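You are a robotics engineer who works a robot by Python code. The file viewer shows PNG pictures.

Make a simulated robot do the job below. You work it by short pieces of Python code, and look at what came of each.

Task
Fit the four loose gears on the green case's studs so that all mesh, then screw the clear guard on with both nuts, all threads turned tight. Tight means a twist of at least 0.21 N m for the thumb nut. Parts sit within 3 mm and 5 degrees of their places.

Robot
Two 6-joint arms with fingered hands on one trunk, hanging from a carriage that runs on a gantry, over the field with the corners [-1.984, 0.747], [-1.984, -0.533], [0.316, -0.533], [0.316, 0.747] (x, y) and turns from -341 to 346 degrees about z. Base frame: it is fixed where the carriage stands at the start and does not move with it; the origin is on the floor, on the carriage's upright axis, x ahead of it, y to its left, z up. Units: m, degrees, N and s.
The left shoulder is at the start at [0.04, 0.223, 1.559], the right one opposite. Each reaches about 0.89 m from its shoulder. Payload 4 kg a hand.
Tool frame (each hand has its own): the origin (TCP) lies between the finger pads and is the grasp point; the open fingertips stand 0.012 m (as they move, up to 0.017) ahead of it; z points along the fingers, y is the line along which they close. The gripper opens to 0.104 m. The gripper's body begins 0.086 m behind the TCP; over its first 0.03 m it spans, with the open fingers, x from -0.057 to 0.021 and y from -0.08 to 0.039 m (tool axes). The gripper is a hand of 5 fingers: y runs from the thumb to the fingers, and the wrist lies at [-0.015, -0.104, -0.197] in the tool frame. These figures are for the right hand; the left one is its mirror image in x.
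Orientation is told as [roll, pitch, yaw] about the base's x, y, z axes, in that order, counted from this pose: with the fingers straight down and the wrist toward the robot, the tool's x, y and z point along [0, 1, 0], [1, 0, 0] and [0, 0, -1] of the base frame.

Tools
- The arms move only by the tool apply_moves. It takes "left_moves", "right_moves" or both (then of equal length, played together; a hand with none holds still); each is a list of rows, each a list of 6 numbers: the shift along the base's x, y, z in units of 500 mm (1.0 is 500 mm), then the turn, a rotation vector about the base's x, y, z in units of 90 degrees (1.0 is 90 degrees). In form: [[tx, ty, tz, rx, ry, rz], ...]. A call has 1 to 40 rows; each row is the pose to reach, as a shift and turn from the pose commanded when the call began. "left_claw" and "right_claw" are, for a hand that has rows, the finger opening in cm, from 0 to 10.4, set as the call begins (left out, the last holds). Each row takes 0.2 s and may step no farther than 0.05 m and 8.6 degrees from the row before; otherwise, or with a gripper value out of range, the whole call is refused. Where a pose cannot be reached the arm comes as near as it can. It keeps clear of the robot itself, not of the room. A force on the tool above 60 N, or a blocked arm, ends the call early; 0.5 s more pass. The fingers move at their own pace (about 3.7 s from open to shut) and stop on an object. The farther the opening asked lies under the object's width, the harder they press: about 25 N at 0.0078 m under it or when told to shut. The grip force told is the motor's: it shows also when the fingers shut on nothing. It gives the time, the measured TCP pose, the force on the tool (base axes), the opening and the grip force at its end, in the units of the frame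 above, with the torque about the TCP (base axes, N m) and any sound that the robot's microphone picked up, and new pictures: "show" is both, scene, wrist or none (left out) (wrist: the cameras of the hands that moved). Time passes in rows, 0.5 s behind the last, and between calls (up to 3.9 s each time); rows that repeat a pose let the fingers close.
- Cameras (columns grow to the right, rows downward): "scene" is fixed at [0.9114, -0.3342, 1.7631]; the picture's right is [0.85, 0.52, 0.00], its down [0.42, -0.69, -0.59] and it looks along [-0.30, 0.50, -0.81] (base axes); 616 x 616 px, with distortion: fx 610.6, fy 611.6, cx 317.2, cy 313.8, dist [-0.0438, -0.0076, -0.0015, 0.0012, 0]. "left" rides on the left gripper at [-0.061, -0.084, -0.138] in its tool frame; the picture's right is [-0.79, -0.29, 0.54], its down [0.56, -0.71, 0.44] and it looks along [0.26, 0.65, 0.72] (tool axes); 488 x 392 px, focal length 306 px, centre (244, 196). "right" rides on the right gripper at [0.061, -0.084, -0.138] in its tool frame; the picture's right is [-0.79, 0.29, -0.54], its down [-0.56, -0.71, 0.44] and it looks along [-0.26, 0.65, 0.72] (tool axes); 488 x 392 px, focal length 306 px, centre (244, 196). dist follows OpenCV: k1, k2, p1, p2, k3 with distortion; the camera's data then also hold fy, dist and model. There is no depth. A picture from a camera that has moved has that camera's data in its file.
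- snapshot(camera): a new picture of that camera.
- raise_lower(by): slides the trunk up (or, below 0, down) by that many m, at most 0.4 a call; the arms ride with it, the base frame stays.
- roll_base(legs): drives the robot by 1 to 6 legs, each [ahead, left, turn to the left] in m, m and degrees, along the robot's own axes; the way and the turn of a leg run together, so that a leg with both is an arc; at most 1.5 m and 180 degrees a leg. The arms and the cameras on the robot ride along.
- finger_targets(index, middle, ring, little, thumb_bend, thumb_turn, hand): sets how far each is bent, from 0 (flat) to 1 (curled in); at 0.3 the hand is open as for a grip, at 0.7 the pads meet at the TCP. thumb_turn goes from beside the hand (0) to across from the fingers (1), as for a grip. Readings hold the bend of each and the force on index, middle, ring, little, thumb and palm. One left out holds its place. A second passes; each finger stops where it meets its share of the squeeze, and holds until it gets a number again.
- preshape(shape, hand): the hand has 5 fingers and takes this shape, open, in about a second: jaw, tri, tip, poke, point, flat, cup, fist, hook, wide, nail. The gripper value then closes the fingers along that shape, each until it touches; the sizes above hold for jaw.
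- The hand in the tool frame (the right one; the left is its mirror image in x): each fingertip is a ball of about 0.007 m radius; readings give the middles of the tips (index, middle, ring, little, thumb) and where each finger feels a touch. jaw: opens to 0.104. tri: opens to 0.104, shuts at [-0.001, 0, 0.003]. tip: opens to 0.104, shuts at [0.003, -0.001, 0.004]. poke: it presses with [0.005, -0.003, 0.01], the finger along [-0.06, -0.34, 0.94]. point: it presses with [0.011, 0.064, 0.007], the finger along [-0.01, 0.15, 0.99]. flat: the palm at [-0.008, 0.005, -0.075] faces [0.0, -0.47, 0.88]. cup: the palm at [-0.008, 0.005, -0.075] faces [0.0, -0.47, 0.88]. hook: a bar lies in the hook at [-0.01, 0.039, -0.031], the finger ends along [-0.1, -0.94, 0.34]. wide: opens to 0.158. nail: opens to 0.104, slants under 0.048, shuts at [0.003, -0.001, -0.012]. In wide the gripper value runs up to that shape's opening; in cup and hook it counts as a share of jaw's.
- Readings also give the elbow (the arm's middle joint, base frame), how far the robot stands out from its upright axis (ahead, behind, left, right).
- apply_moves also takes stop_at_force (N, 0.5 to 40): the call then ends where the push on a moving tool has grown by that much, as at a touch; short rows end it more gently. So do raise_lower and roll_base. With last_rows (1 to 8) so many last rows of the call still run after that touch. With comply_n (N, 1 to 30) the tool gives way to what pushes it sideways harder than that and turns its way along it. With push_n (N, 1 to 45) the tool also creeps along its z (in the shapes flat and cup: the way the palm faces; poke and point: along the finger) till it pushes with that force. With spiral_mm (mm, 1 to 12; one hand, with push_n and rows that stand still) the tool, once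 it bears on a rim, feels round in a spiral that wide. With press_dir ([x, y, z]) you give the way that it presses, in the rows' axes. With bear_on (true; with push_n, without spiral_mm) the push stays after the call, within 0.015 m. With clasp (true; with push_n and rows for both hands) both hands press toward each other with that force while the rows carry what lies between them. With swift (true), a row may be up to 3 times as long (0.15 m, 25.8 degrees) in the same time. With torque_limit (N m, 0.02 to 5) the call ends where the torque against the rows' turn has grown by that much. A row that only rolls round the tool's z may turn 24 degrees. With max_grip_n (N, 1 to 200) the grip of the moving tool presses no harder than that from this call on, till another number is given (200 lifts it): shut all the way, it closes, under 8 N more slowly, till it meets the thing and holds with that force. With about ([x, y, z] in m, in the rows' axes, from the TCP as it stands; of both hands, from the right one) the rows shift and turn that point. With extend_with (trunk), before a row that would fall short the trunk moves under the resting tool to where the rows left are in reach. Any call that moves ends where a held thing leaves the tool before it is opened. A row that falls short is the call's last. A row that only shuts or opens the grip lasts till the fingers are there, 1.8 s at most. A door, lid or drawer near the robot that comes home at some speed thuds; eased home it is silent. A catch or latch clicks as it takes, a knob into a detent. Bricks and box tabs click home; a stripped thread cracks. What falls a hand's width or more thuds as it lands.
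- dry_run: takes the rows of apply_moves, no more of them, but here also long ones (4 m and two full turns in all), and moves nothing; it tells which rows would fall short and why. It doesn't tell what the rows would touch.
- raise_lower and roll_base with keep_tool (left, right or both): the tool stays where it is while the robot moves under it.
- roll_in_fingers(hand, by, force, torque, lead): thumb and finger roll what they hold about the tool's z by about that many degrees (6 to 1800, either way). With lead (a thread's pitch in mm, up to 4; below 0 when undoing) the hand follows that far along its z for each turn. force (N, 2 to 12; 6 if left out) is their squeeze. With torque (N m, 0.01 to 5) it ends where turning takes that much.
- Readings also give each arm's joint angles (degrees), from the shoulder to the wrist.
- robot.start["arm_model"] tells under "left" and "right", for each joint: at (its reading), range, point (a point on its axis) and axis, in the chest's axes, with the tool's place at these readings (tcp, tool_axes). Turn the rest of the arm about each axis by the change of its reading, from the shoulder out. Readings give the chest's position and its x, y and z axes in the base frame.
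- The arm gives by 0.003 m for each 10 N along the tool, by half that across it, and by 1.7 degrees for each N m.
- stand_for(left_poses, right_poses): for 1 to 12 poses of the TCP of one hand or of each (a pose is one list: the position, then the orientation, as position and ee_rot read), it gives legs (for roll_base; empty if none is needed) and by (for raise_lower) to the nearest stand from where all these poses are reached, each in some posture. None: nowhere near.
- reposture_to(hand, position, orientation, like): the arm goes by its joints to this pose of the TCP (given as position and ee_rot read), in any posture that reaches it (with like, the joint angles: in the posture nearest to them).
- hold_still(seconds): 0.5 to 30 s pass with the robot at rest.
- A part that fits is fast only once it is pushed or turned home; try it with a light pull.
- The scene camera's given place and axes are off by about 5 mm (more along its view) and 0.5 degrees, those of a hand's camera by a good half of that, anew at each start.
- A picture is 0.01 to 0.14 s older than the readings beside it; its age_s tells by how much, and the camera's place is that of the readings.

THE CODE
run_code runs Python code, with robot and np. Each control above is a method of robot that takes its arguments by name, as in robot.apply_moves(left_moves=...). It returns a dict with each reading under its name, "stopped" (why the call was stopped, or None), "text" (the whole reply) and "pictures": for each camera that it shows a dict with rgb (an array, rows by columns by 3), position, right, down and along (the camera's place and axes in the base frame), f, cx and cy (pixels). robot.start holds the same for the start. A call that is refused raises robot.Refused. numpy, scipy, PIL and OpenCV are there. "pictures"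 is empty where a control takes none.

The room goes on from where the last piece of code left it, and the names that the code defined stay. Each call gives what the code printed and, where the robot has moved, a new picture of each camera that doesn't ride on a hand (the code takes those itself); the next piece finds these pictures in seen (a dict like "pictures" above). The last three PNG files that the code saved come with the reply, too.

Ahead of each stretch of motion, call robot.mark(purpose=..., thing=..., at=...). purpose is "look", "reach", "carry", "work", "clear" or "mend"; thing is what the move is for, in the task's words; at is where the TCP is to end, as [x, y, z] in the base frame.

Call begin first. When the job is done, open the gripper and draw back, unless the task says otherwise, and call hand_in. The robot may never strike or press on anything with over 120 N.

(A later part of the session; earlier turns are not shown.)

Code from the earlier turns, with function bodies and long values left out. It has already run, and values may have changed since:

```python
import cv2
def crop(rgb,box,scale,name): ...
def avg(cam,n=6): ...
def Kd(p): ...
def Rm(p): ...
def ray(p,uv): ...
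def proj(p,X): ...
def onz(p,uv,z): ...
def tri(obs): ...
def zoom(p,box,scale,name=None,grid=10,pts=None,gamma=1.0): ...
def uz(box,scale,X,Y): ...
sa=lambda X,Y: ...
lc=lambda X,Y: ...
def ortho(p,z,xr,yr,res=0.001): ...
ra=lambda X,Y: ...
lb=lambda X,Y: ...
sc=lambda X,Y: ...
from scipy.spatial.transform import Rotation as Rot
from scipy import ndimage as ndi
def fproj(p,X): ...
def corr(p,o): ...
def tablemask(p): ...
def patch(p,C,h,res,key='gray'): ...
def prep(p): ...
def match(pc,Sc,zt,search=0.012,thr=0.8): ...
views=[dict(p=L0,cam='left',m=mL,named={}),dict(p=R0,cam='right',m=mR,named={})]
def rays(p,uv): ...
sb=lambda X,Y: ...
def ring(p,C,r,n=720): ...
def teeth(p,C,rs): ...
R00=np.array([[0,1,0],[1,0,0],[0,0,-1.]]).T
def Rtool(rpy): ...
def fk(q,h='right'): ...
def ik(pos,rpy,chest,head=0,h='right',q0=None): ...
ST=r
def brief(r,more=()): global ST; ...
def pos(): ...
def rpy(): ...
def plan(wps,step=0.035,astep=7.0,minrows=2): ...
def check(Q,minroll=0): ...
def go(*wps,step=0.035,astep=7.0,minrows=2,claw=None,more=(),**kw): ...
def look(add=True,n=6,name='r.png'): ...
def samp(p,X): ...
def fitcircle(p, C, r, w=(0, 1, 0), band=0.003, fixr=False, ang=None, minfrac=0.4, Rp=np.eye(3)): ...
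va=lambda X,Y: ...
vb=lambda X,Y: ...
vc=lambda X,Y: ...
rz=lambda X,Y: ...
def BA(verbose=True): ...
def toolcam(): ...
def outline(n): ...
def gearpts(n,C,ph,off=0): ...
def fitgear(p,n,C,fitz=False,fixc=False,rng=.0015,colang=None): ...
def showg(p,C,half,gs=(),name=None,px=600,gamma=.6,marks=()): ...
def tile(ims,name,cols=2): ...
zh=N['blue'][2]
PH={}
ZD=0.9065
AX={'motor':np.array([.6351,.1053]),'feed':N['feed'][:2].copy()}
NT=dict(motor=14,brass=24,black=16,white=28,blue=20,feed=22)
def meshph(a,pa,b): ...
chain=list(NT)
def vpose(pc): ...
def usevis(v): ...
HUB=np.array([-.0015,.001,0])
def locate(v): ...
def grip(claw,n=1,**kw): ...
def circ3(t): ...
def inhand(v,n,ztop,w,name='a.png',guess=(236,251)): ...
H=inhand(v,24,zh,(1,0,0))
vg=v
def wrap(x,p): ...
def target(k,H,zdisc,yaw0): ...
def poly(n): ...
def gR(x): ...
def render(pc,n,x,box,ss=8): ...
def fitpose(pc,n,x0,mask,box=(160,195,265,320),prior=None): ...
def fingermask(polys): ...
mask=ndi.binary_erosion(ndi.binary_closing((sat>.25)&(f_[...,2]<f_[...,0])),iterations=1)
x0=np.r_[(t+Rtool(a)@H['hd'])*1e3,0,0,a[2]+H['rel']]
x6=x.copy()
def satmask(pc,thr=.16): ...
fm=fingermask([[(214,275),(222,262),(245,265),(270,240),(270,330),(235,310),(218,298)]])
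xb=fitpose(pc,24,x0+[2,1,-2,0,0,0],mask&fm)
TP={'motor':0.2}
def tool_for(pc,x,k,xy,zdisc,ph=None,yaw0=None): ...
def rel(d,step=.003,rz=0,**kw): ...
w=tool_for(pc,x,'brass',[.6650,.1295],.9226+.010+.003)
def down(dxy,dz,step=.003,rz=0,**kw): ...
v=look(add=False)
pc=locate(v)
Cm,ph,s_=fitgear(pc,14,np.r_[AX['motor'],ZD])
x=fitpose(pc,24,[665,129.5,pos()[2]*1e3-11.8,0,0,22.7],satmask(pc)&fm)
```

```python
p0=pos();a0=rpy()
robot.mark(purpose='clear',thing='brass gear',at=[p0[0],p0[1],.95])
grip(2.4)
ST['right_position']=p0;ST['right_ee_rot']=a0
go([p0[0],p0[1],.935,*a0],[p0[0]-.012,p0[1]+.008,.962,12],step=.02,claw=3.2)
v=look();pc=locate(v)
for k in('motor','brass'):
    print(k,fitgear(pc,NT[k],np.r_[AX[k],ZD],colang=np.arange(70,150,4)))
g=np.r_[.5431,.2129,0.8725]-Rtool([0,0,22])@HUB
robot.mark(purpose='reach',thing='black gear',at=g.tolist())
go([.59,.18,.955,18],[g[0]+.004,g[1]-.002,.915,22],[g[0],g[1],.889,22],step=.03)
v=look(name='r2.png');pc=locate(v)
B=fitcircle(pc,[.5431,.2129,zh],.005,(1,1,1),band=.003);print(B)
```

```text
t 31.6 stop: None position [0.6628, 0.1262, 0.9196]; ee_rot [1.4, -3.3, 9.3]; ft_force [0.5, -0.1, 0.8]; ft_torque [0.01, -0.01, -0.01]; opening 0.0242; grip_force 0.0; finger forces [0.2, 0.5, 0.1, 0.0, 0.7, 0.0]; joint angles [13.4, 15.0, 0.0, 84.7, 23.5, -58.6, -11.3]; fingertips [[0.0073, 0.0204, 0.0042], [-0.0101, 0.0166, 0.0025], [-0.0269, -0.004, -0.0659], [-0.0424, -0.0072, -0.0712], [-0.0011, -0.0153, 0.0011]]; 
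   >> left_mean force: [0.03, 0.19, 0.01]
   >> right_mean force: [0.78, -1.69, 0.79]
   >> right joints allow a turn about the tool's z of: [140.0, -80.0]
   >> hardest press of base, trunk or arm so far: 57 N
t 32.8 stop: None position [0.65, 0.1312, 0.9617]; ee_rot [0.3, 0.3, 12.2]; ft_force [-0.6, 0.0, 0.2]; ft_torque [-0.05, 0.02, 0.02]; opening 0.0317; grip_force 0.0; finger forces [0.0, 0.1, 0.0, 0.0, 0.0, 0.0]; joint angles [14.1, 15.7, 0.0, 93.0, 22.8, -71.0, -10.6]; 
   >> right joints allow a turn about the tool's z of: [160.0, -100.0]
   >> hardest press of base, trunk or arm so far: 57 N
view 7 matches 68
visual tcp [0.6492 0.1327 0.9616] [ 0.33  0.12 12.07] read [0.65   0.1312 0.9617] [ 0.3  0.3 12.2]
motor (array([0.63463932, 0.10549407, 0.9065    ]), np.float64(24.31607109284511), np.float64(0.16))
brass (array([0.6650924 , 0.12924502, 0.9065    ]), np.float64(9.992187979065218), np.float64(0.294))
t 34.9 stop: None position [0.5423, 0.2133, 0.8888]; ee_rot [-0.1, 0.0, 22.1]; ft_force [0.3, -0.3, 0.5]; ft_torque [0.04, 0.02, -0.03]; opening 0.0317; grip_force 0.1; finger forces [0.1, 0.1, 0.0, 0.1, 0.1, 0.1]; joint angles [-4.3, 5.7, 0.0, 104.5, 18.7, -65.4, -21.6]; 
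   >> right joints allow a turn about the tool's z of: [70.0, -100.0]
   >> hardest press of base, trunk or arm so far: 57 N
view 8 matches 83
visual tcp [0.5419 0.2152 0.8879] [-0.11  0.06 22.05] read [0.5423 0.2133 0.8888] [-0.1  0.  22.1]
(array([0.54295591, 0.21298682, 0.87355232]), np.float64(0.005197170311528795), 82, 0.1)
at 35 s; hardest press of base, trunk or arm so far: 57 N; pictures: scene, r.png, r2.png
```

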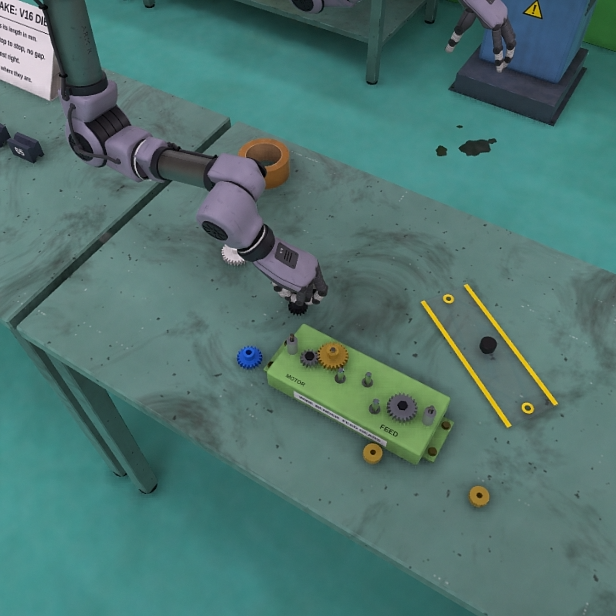

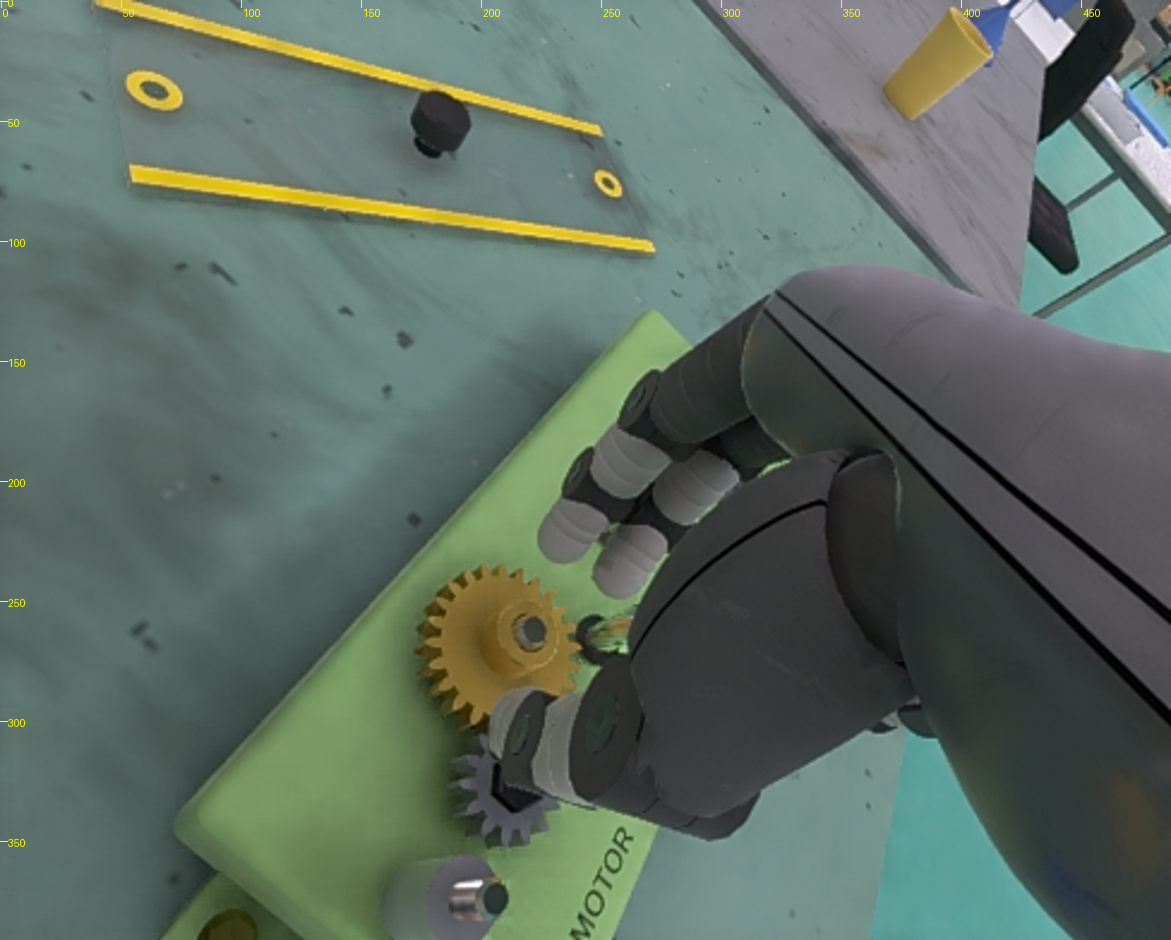

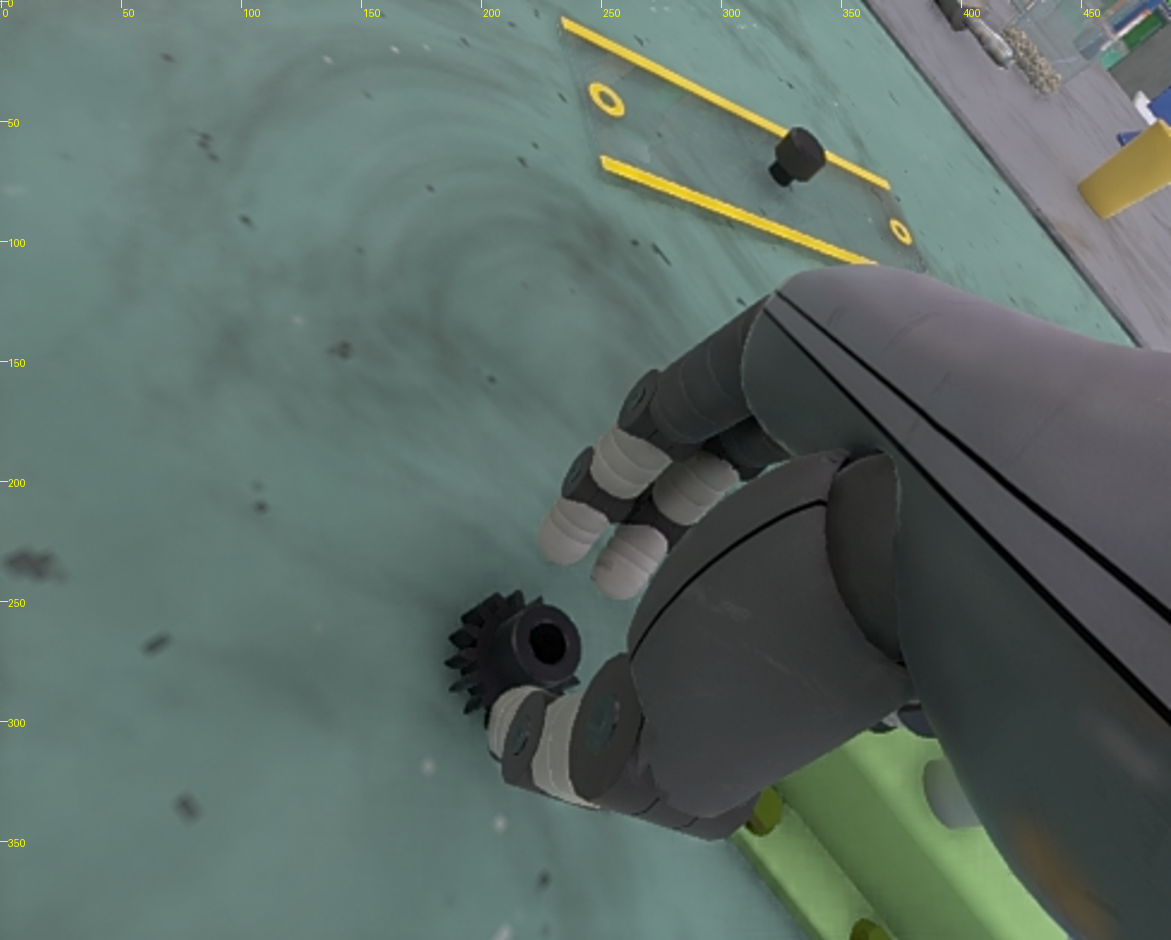

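```python
HUB=np.array([-.001,-.0003,0])
g=np.r_[B[0][:2],0.8713]-Rtool([0,0,22])@HUB
go([*g,22],step=.008)
grip(0,n=2,max_grip_n=12)
v=look(add=False);pc=locate(v);vg=v
FM=fingermask([[(210,280),(213,268),(222,263),(245,266),(262,262),(270,240),(270,330),(235,315),(214,300)],[(219,232),(228,208),(240,190),(280,190),(280,270),(248,268),(250,250),(245,241),(226,238)]])
x=fitpose(pc,16,np.r_[B[0][:2]*1e3,860.6,0,0,PH['black']],FM);xg=x
```

```text
t 35.8 stop: None position [0.5437, 0.2123, 0.8735]; ee_rot [-0.1, 0.0, 22.0]; ft_force [1.7, 0.7, 0.9]; ft_torque [0.04, -0.01, -0.01]; opening 0.0317; grip_force 0.0; finger forces [0.0, 0.0, 0.1, 0.0, 0.1, 0.0]; joint angles [-4.0, 5.8, 0.0, 101.5, 19.2, -62.8, -22.6]; 
   >> right joints allow a turn about the tool's z of: [70.0, -110.0]
   >> hardest press of base, trunk or arm so far: 57 N
t 37.7 stop: None position [0.5437, 0.2124, 0.8738]; ee_rot [-0.2, 0.0, 22.0]; ft_force [-0.3, -0.1, 0.9]; ft_torque [0.0, -0.02, 0.0]; opening 0.0099; grip_force 8.0; finger forces [6.6, 2.9, 0.0, 0.0, 8.9, 0.0]; joint angles [-4.0, 5.8, 0.0, 101.6, 19.2, -62.8, -22.6]; fingertips [[0.0055, 0.0118, 0.005], [-0.0101, 0.0123, 0.005], [-0.0268, -0.006, -0.0629], [-0.0428, -0.009, -0.0682], [0.0, -0.017, 0.0026]]; 
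   >> left_mean force: [-0.01, 0.16, -0.06]
   >> right_mean force: [-0.06, 0.11, 0.28]
   >> right joints allow a turn about the tool's z of: [70.0, -110.0]
   >> hardest press of base, trunk or arm so far: 57 N
view - matches 69
visual tcp [0.5439 0.2133 0.8733] [-0.1  -0.05 22.06] read [0.5437 0.2124 0.8738] [-0.2  0.  22. ]
pose [535.53 215.68 873.64  -5.56  -5.48   3.22] cost 2871.4 n 2217 it 6
at 38 s; hardest press of base, trunk or arm so far: 57 N; pictures: scene, r.png, a.png
```

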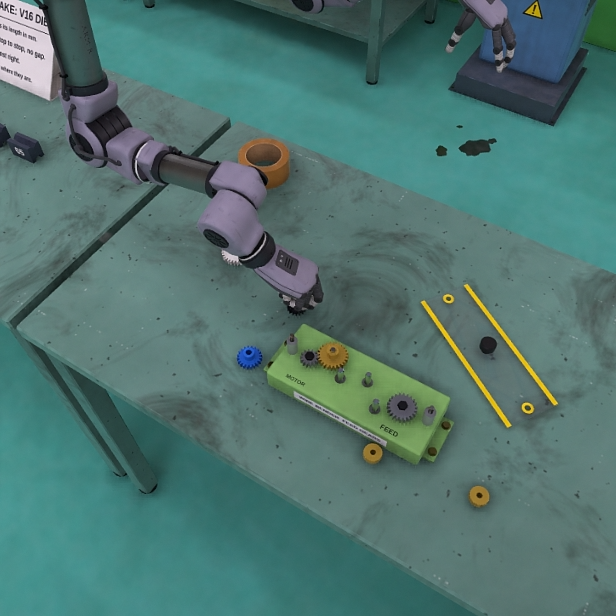

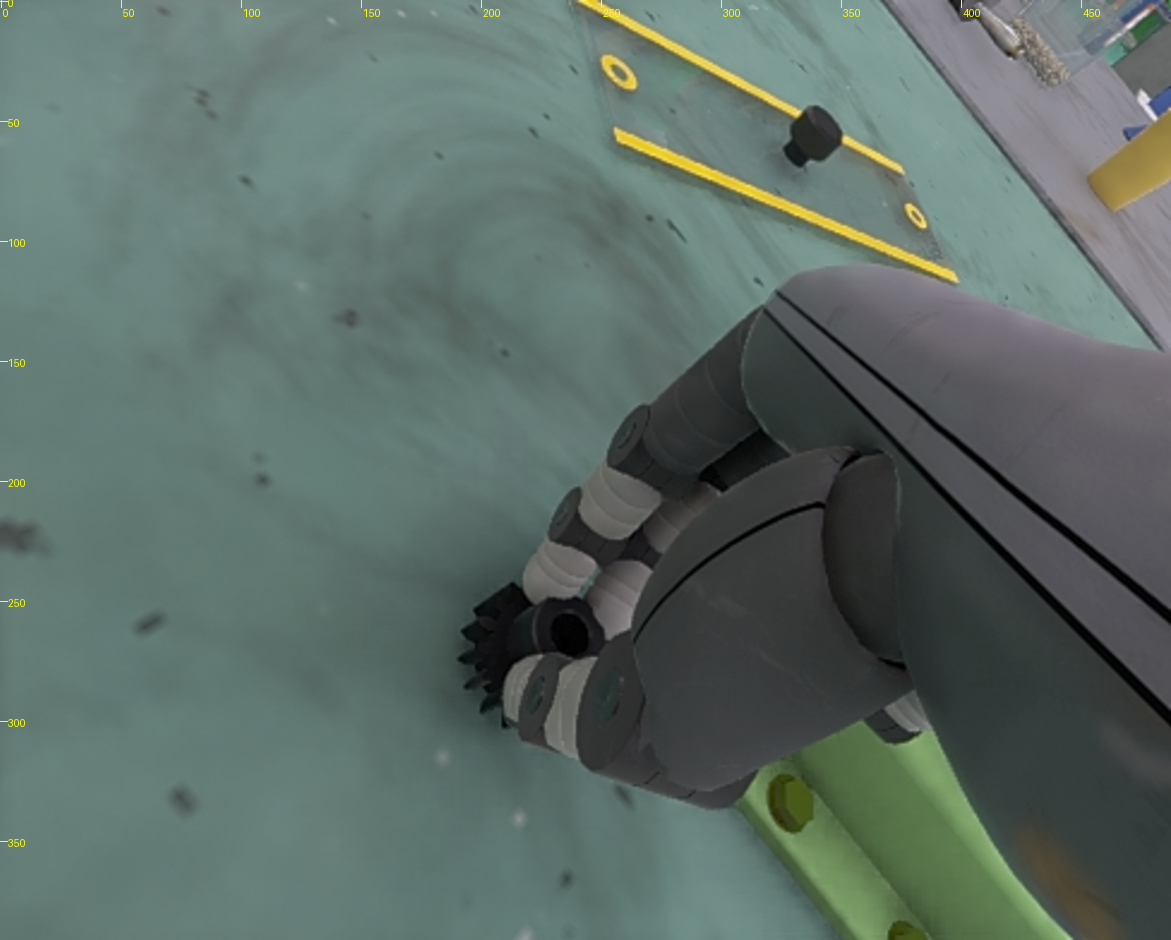

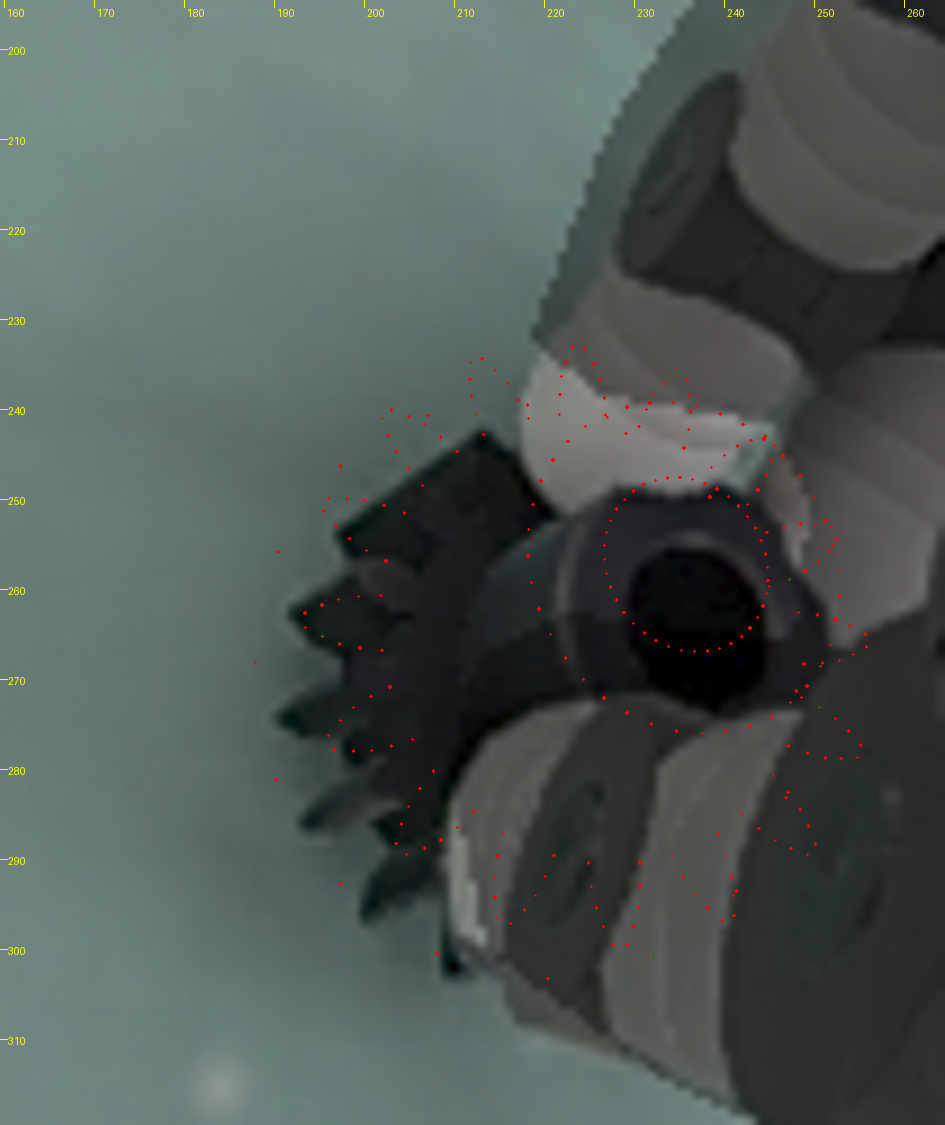

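```python
FM=fingermask([[(207,290),(209,277),(214,272),(228,270),(236,274),(246,274),(252,269),(249,260),(243,251),(228,251),(221,254),(215,247),(216,236),(226,220),(230,190),(280,190),(280,330),(235,322),(213,308),(211,299)]])
B=fitcircle(pc,onz(pc,(237,264),zh),.005,(1,1,1),band=.002);print(B)
xg=fitpose(pc,16,np.r_[B[0][:2]*1e3,860.6,0,0,PH['black']],FM)
import shutil;shutil.copy('a.png','b.png')
TP['brass']=10.0
for a,b in zip(chain[1:],chain[2:]):TP[b]=meshph(a,TP[a],b)
print(TP)
def intool(pc,x):
    t,a=vpose(pc);Rt=Rtool(a);return Rt.T@(x[:3]*1e-3-t),Rt.T@gR(x)
def predict(pc,IT):
    t,a=vpose(pc);Rt=Rtool(a);R=Rt@IT[1];z=R[:,2];rv=np.cross([0,0,1],z);Rz=Rot.from_rotvec(rv).as_matrix().T@R
    return np.r_[(t+Rt@IT[0])*1e3,np.degrees(rv[:2]),np.degrees(np.arctan2(Rz[1,0],Rz[0,0]))]
IT=intool(pc,xg);print(IT[0],circ3(v['p']['tips'][[0,1,4]]))
assert abs(xg[2]-860.6)<2.5 and np.hypot(*xg[3:5])<6
w=tool_for(pc,xg,'black',AX['black'],.9226+.010+.010,yaw0=0);print(w)
robot.mark(purpose='carry',thing='black gear',at=[w[0],w[1],w[2]-.036])
p0=pos()
go([p0[0],p0[1],.895,22],[.57,.2,.94,19],[.65,.14,.962,8],w,step=.028,more=('fingertips',))
v=look();pc=locate(v)
x0=predict(pc,IT);print(x0.round(1));x=fitpose(pc,16,x0,FM)
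print(fitgear(pc,24,np.r_[AX['brass'],ZD],colang=np.arange(70,150,4)))
```

```text
(array([0.54206807, 0.21039006, 0.87355232]), np.float64(0.005365032842583236), 20, 0.13)
pose [ 5.4267e+02  2.1106e+02  8.5918e+02 -4.9000e-01 -1.1600e+00  5.8600e+00] cost 707.2 n 1832 it 4
{'motor': 0.2, 'brass': 10.0, 'black': np.float64(3.2238155263427473), 'white': np.float64(0.4048206697584362), 'blue': np.float64(1.1651957040334366), 'feed': np.float64(14.913612933690697)}
[-0.0015904  -0.00198949  0.01411587] (array([-0.00273597, -0.00155233]), np.float64(0.015688084634813512))
[ 0.69731805  0.10346538  0.95670556  0.78445915  0.84187276 -3.07551399]
t 40.4 stop: None position [0.6956, 0.1019, 0.9557]; ee_rot [0.9, 1.2, -3.0]; ft_force [0.8, 0.1, -1.0]; ft_torque [0.01, -0.01, -0.02]; opening 0.0096; grip_force 11.1; finger forces [7.9, 4.6, 0.0, 0.0, 11.8, 0.0]; joint angles [22.4, 13.7, 0.0, 79.2, 12.9, -66.0, 1.4]; fingertips [[0.0055, 0.0118, 0.005], [-0.0101, 0.0123, 0.005], [-0.027, -0.0037, -0.0651], [-0.0431, -0.0068, -0.0704], [0.0004, -0.0148, 0.0041]]; 
   >> right joints allow a turn about the tool's z of: [110.0, -70.0]
   >> hardest press of base, trunk or arm so far: 57 N
view 9 matches 56
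visual tcp [0.6953 0.1026 0.9559] [ 0.88  1.12 -2.94] read [0.6956 0.1019 0.9557] [ 0.9  1.2 -3. ]
[ 6.930e+02  1.013e+02  9.418e+02  1.000e-01  3.000e-01 -1.910e+01]
pose [693.5  100.44 940.6   -1.33   3.64 -19.19] cost 1575.8 n 1888 it 5
(array([0.66505114, 0.1292787 , 0.9065    ]), np.float64(10.147459727953628), np.float64(0.469))
at 40 s; hardest press of base, trunk or arm so far: 57 N; pictures: scene, b.png, r.png, a.png
```

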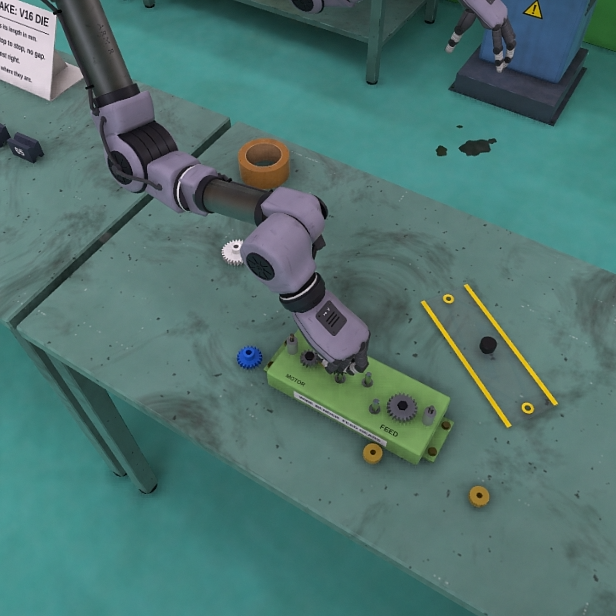

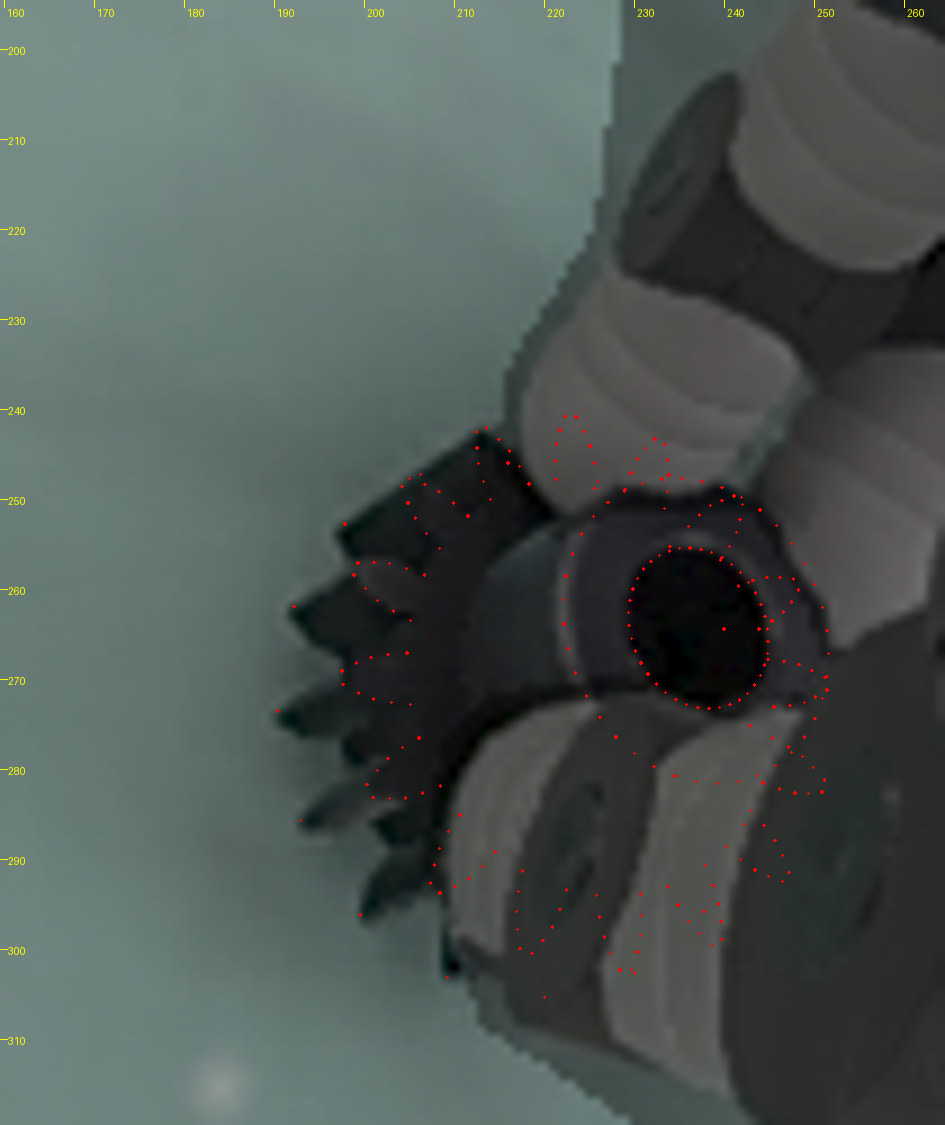

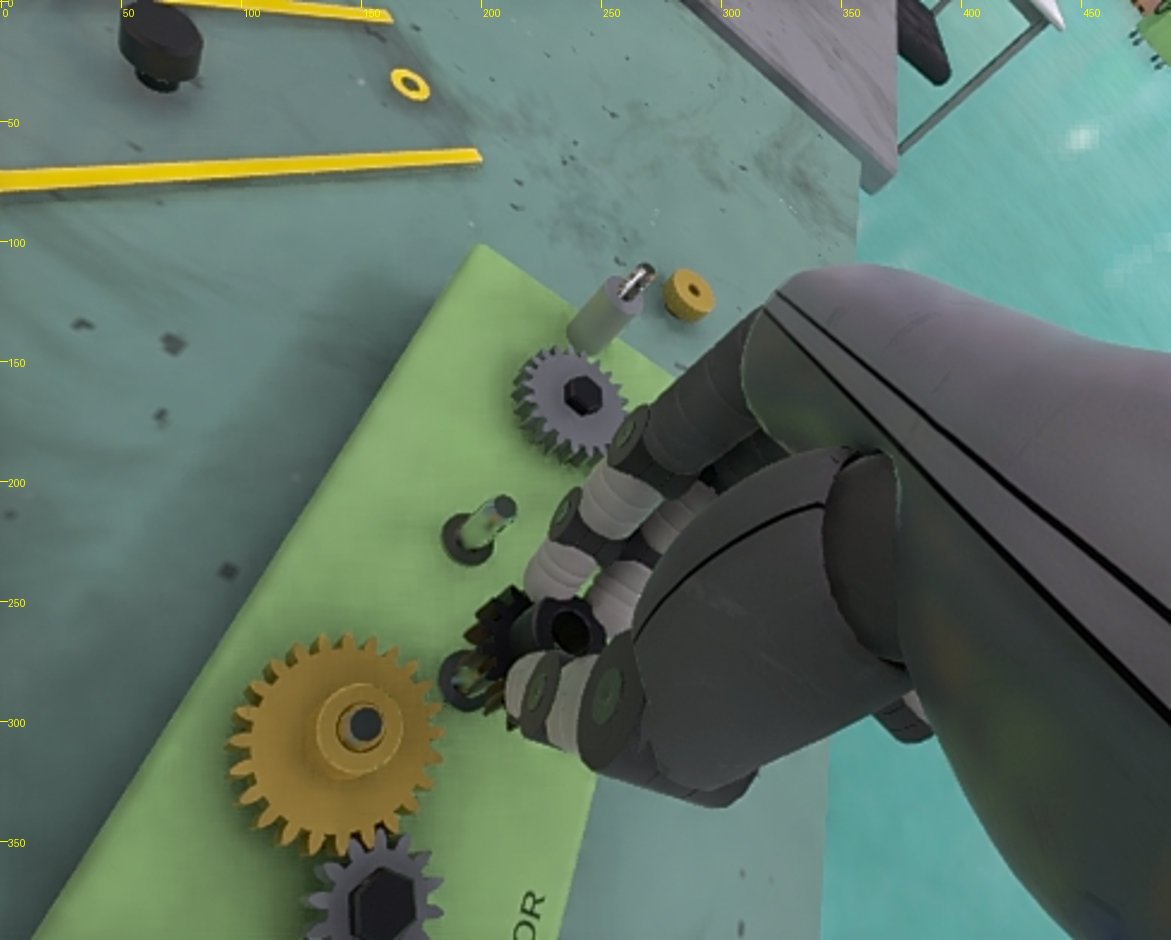

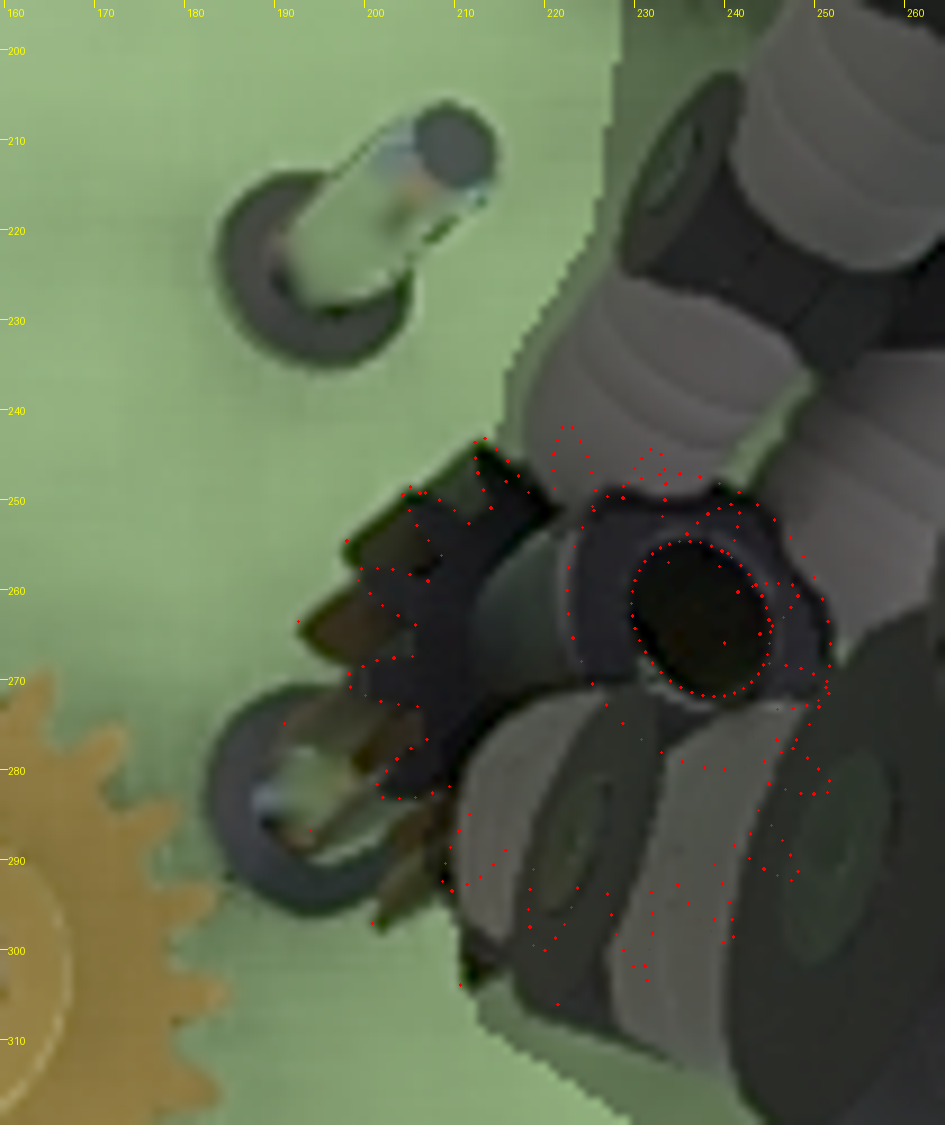

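```python
W2=fitcircle(pc,np.r_[AX['black'],.896],.009,fixr=True,ang=np.arange(40,215,3.));print(W2,AX['black'])
W3=fitcircle(pc,np.r_[AX['white'],.896],.009,fixr=True,ang=np.arange(40,290,3.));print(W3,AX['white'])
T3=fitcircle(pc,np.r_[AX['white'],.9226],.0036,band=.0012);print(T3)
Fd=fitgear(pc,22,np.r_[AX['feed'],.907],colang=np.arange(40,180,4));print(Fd,AX['feed'])
v['named'].update(s2b=fproj(pc,W2[0])[0],s3b=fproj(pc,W3[0])[0],s3top=fproj(pc,T3[0])[0])
def slide(pc,x,dz):
    x=x.copy();d=pc['position']*1e3-x[:3];x[:3]+=d*dz/d[2];return x
x=slide(pc,x,1.4);print(x)
TP['black']=meshph('brass',10.1,'black')
XY=(W2[0][:2]+AX['black']+[-.0003,.0002])/2
w=tool_for(pc,x,'black',XY,.9226+.010+.003);print(w)
IT=intool(pc,x)
go(w,step=.005,astep=2)
v=look(add=False,name=None);pc=locate(v)
x0=predict(pc,IT);print(x0.round(1));x=slide(pc,fitpose(pc,16,slide(pc,x0,-1.4),FM),1.4);print(x.round(1),XY)
print(fitgear(pc,24,np.r_[AX['brass'],ZD],colang=np.arange(70,150,4)))
```

```text
(array([0.69525102, 0.10209876, 0.896     ]), 0.009, 57, 0.1) [0.69504928 0.10218828]
(array([0.7360688 , 0.11892292, 0.896     ]), 0.009, 79, 0.1) [0.7364361  0.11881262]
(array([0.7364044 , 0.11878453, 0.9226    ]), np.float64(0.0037328212559797538), 75, 0.08)
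(array([0.80536287, 0.104155  , 0.907     ]), np.float64(12.56246262018758), np.float64(0.415)) [0.80552032 0.10397555]
[692.8255921  101.0222363  942.00305794  -1.33240076   3.64228927
 -19.18757981]
[ 0.6965873   0.10344793  0.94966594  2.39877923 -2.44925422 -3.19341856]
t 41.3 stop: None position [0.6979, 0.1026, 0.9504]; ee_rot [2.4, -2.7, -3.4]; ft_force [0.0, -0.6, -0.1]; ft_torque [0.01, -0.02, -0.03]; opening 0.0105; grip_force 12.2; finger forces [8.7, 3.7, 0.1, 0.0, 11.7, 0.1]; joint angles [19.9, 14.3, 0.0, 80.3, 14.6, -60.7, 2.3]; 
   >> right joints allow a turn about the tool's z of: [110.0, -80.0]
   >> hardest press of base, trunk or arm so far: 57 N
view - matches 58
visual tcp [0.6971 0.103  0.9505] [ 2.39 -2.81 -3.37] read [0.6979 0.1026 0.9504] [ 2.4 -2.7 -3.4]
[ 6.956e+02  1.018e+02  9.364e+02 -0.000e+00 -4.000e-01 -1.960e+01]
pose [ 6.9626e+02  1.0121e+02  9.3520e+02 -6.7000e-01 -7.5000e-01 -2.0090e+01] cost 1508.6 n 1817 it 1
[ 6.955e+02  1.018e+02  9.366e+02 -7.000e-01 -7.000e-01 -2.010e+01] [0.69500015 0.10224352]
(array([0.66505898, 0.12912341, 0.9065    ]), np.float64(10.120485712441372), np.float64(0.471))
at 41 s; hardest press of base, trunk or arm so far: 57 N; pictures: scene, a.png
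```

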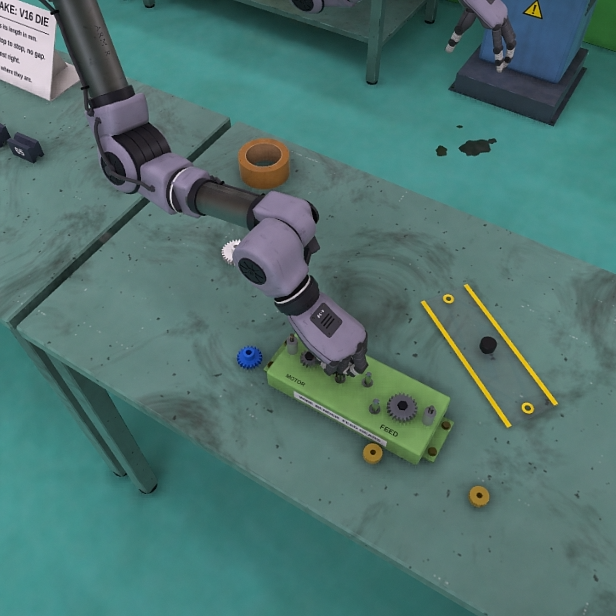

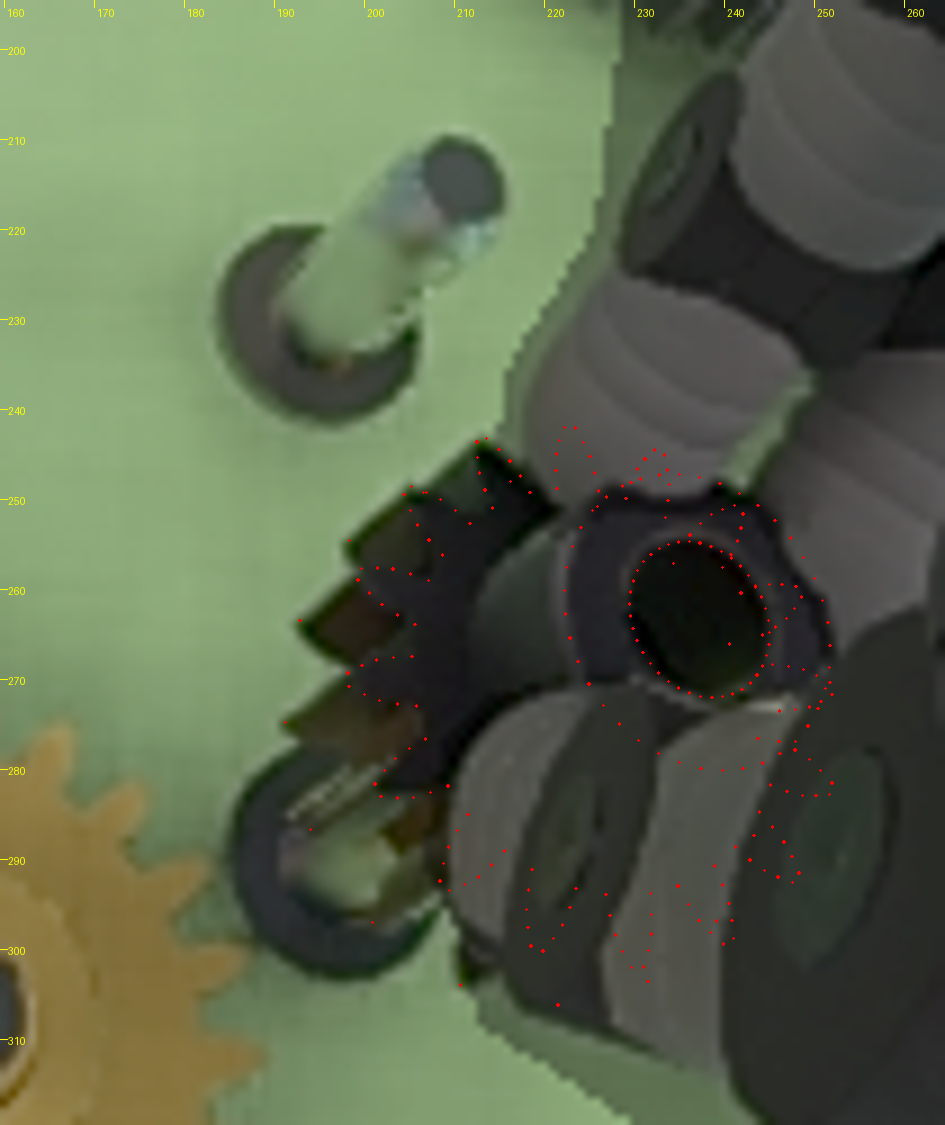

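```python
down([-.0007,.0004],.033,rz=1.0,stop_at_force=5)
v=look(add=False);pc=locate(v)
x0=predict(pc,IT);print(x0.round(1));x=slide(pc,fitpose(pc,16,slide(pc,x0,-1.4),FM),1.4);print(x.round(1),XY)
print(fitgear(pc,24,np.r_[AX['brass'],ZD],colang=np.arange(70,150,4)))
```

```text
t 44.6 stop: stopped in row 12 (right hand): the force on the tool changed by as much as was asked; the commanded pose now lies on the row's line, as far along as the tool got position [0.6973, 0.103, 0.9195]; ee_rot [2.4, -2.8, -2.4]; ft_force [0.6, -2.4, 1.4]; ft_torque [-0.02, -0.01, 0.01]; opening 0.0089; grip_force 11.8; finger forces [8.5, 4.7, 0.0, 0.0, 11.5, 0.1]; joint angles [19.9, 13.5, 0.0, 75.0, 15.3, -55.5, -0.3]; fingertips [[0.0057, 0.0106, 0.004], [-0.01, 0.0125, 0.004], [-0.027, -0.0037, -0.0651], [-0.0431, -0.0068, -0.0704], [-0.0005, -0.0156, 0.0035]]; 
   >> right joints allow a turn about the tool's z of: [110.0, -70.0]
   >> hardest press of base, trunk or arm so far: 57 N
   >> stopped in row 12 (right hand): the force on the tool changed by as much as was asked; the commanded pose now lies on the row's line, as far along as the tool got
view - matches 50
visual tcp [0.6974 0.1038 0.9195] [ 2.38 -2.86 -2.34] read [0.6973 0.103  0.9195] [ 2.4 -2.8 -2.4]
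[ 6.959e+02  1.026e+02  9.054e+02 -0.000e+00 -4.000e-01 -1.860e+01]
pose [ 6.9532e+02  1.0205e+02  9.0675e+02  1.6000e-01  2.3500e+00 -1.7190e+01] cost 1796.3 n 1817 it 4
[ 6.945e+02  1.026e+02  9.081e+02  2.000e-01  2.400e+00 -1.720e+01] [0.69500015 0.10224352]
(array([0.66516239, 0.12920231, 0.9065    ]), np.float64(10.133247274008422), np.float64(0.473))
at 45 s; hardest press of base, trunk or arm so far: 57 N; pictures: scene, r.png, a.png
```

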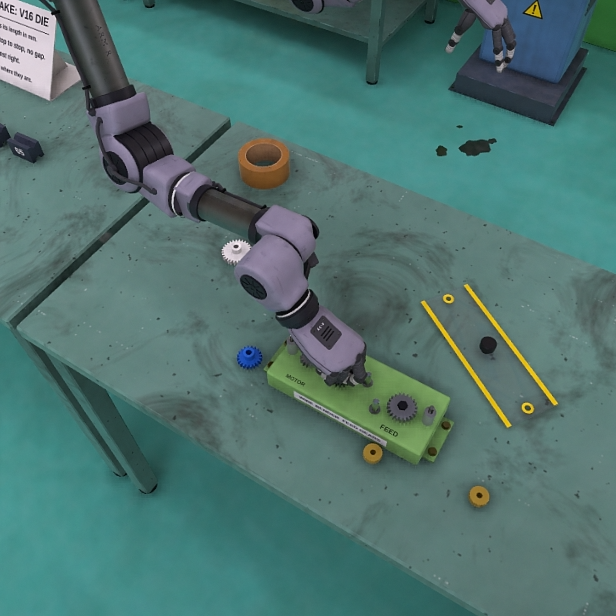

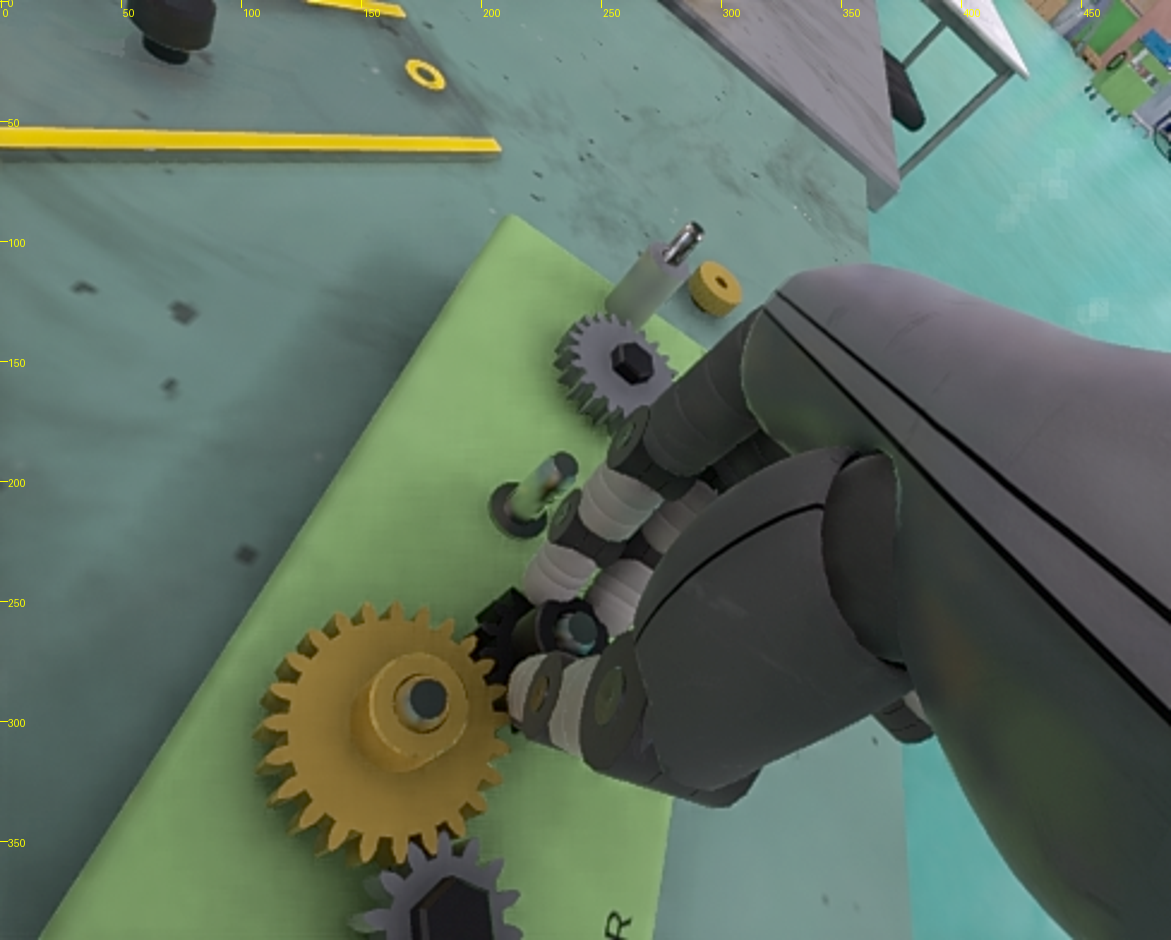

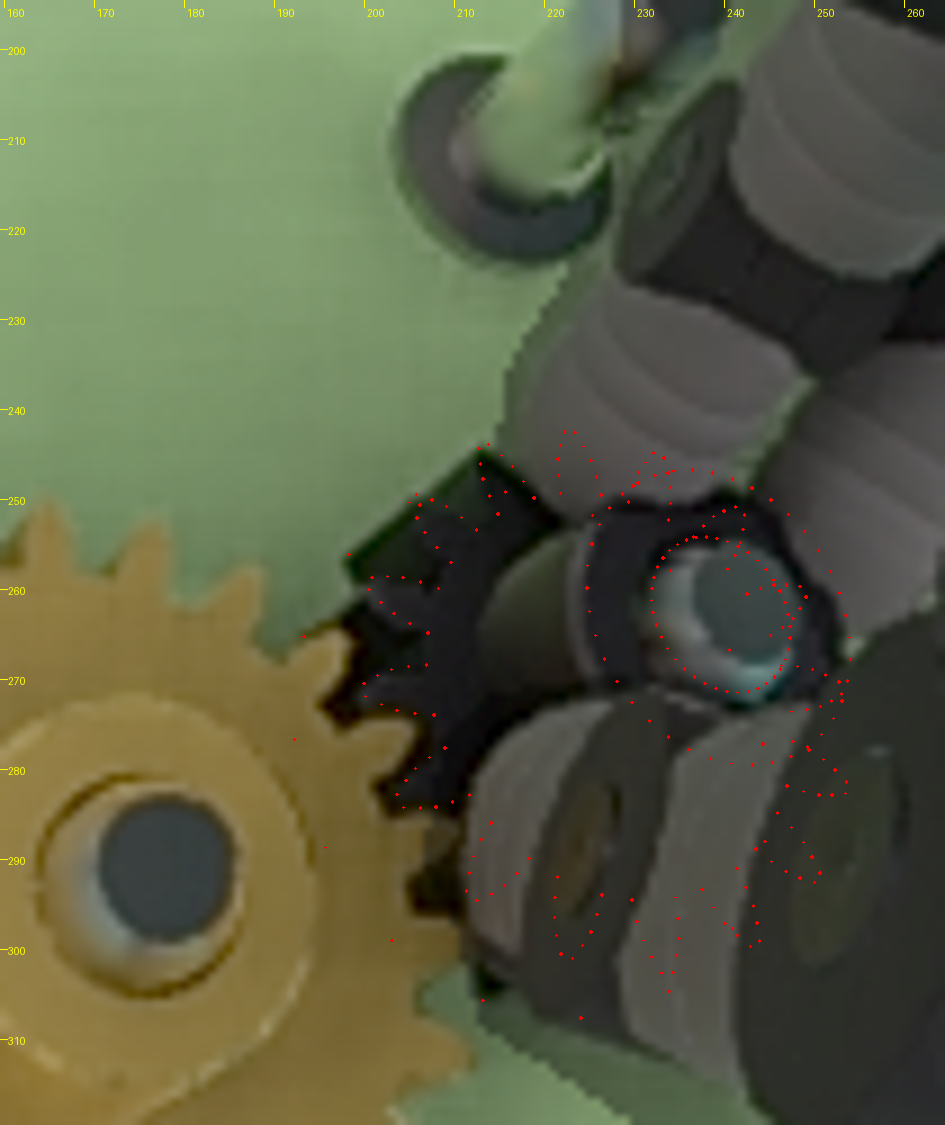

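```python
p0=pos();a0=rpy()
robot.mark(purpose='clear',thing='black gear',at=[p0[0],p0[1],.95])
grip(2.6)
ST['right_position']=p0;ST['right_ee_rot']=a0
g=np.r_[.3705,.2617,0.8713]-Rtool([0,0,48])@HUB
robot.mark(purpose='reach',thing='white gear',at=g.tolist())
wp=[[p0[0],p0[1],.942,*a0],[.66,.125,.966,4],[.52,.19,.955,28],[g[0]+.012,g[1]-.005,.915,47],[g[0],g[1],.890,48]]
rows,Q=plan(wp,.032);print(robot.dry_run(right_moves=rows)['text'])
go(*wp,step=.032,claw=3.2)
v=look();pc=locate(v)
B=fitcircle(pc,[.3705,.2617,zh],.005,(1,1,1),band=.003);print(B)
```

```text
t 46.1 stop: None position [0.6966, 0.1036, 0.9191]; ee_rot [2.3, -2.6, -2.5]; ft_force [-0.5, 0.0, 1.5]; ft_torque [-0.03, 0.06, 0.02]; opening 0.0266; grip_force 0.0; finger forces [0.1, 0.0, 0.0, 0.0, 1.6, 0.0]; joint angles [19.8, 13.6, 0.0, 75.2, 15.4, -55.6, -0.2]; fingertips [[0.0072, 0.0207, 0.0035], [-0.0099, 0.0204, 0.0036], [-0.0267, -0.0072, -0.0557], [-0.0415, -0.0093, -0.062], [-0.0003, -0.0227, 0.003]]; 
   >> left_mean force: [0.01, 0.08, -0.25]
   >> right_mean force: [0.57, -0.67, 1.17]
   >> right joints allow a turn about the tool's z of: [110.0, -70.0]
   >> hardest press of base, trunk or arm so far: 57 N
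every row is in reach
right fingertips at the last pose, as now bent (base frame): [[0.378, 0.283, 0.885], [0.39, 0.271, 0.885], [0.384, 0.24, 0.946], [0.394, 0.227, 0.952], [0.354, 0.245, 0.887]]
t 50.0 stop: None position [0.3704, 0.2641, 0.8891]; ee_rot [0.2, 0.0, 47.9]; ft_force [0.3, -0.5, -1.0]; ft_torque [0.0, 0.01, 0.02]; opening 0.0333; grip_force 0.0; finger forces [0.0, 0.1, 0.0, 0.0, 0.1, 0.0]; joint angles [-28.8, 5.4, 0.0, 126.2, 31.0, -70.9, -46.6]; 
   >> right joints allow a turn about the tool's z of: [30.0, -60.0]
   >> hardest press of base, trunk or arm so far: 57 N
view 10 matches 86
visual tcp [0.3685 0.2661 0.8875] [2.500e-01 3.000e-02 4.785e+01] read [0.3704 0.2641 0.8891] [ 0.2  0.  47.9]
(array([0.3705035 , 0.26132385, 0.87355232]), np.float64(0.005144587745397749), 77, 0.05)
at 50 s; hardest press of base, trunk or arm so far: 57 N; pictures: scene, r.png
```

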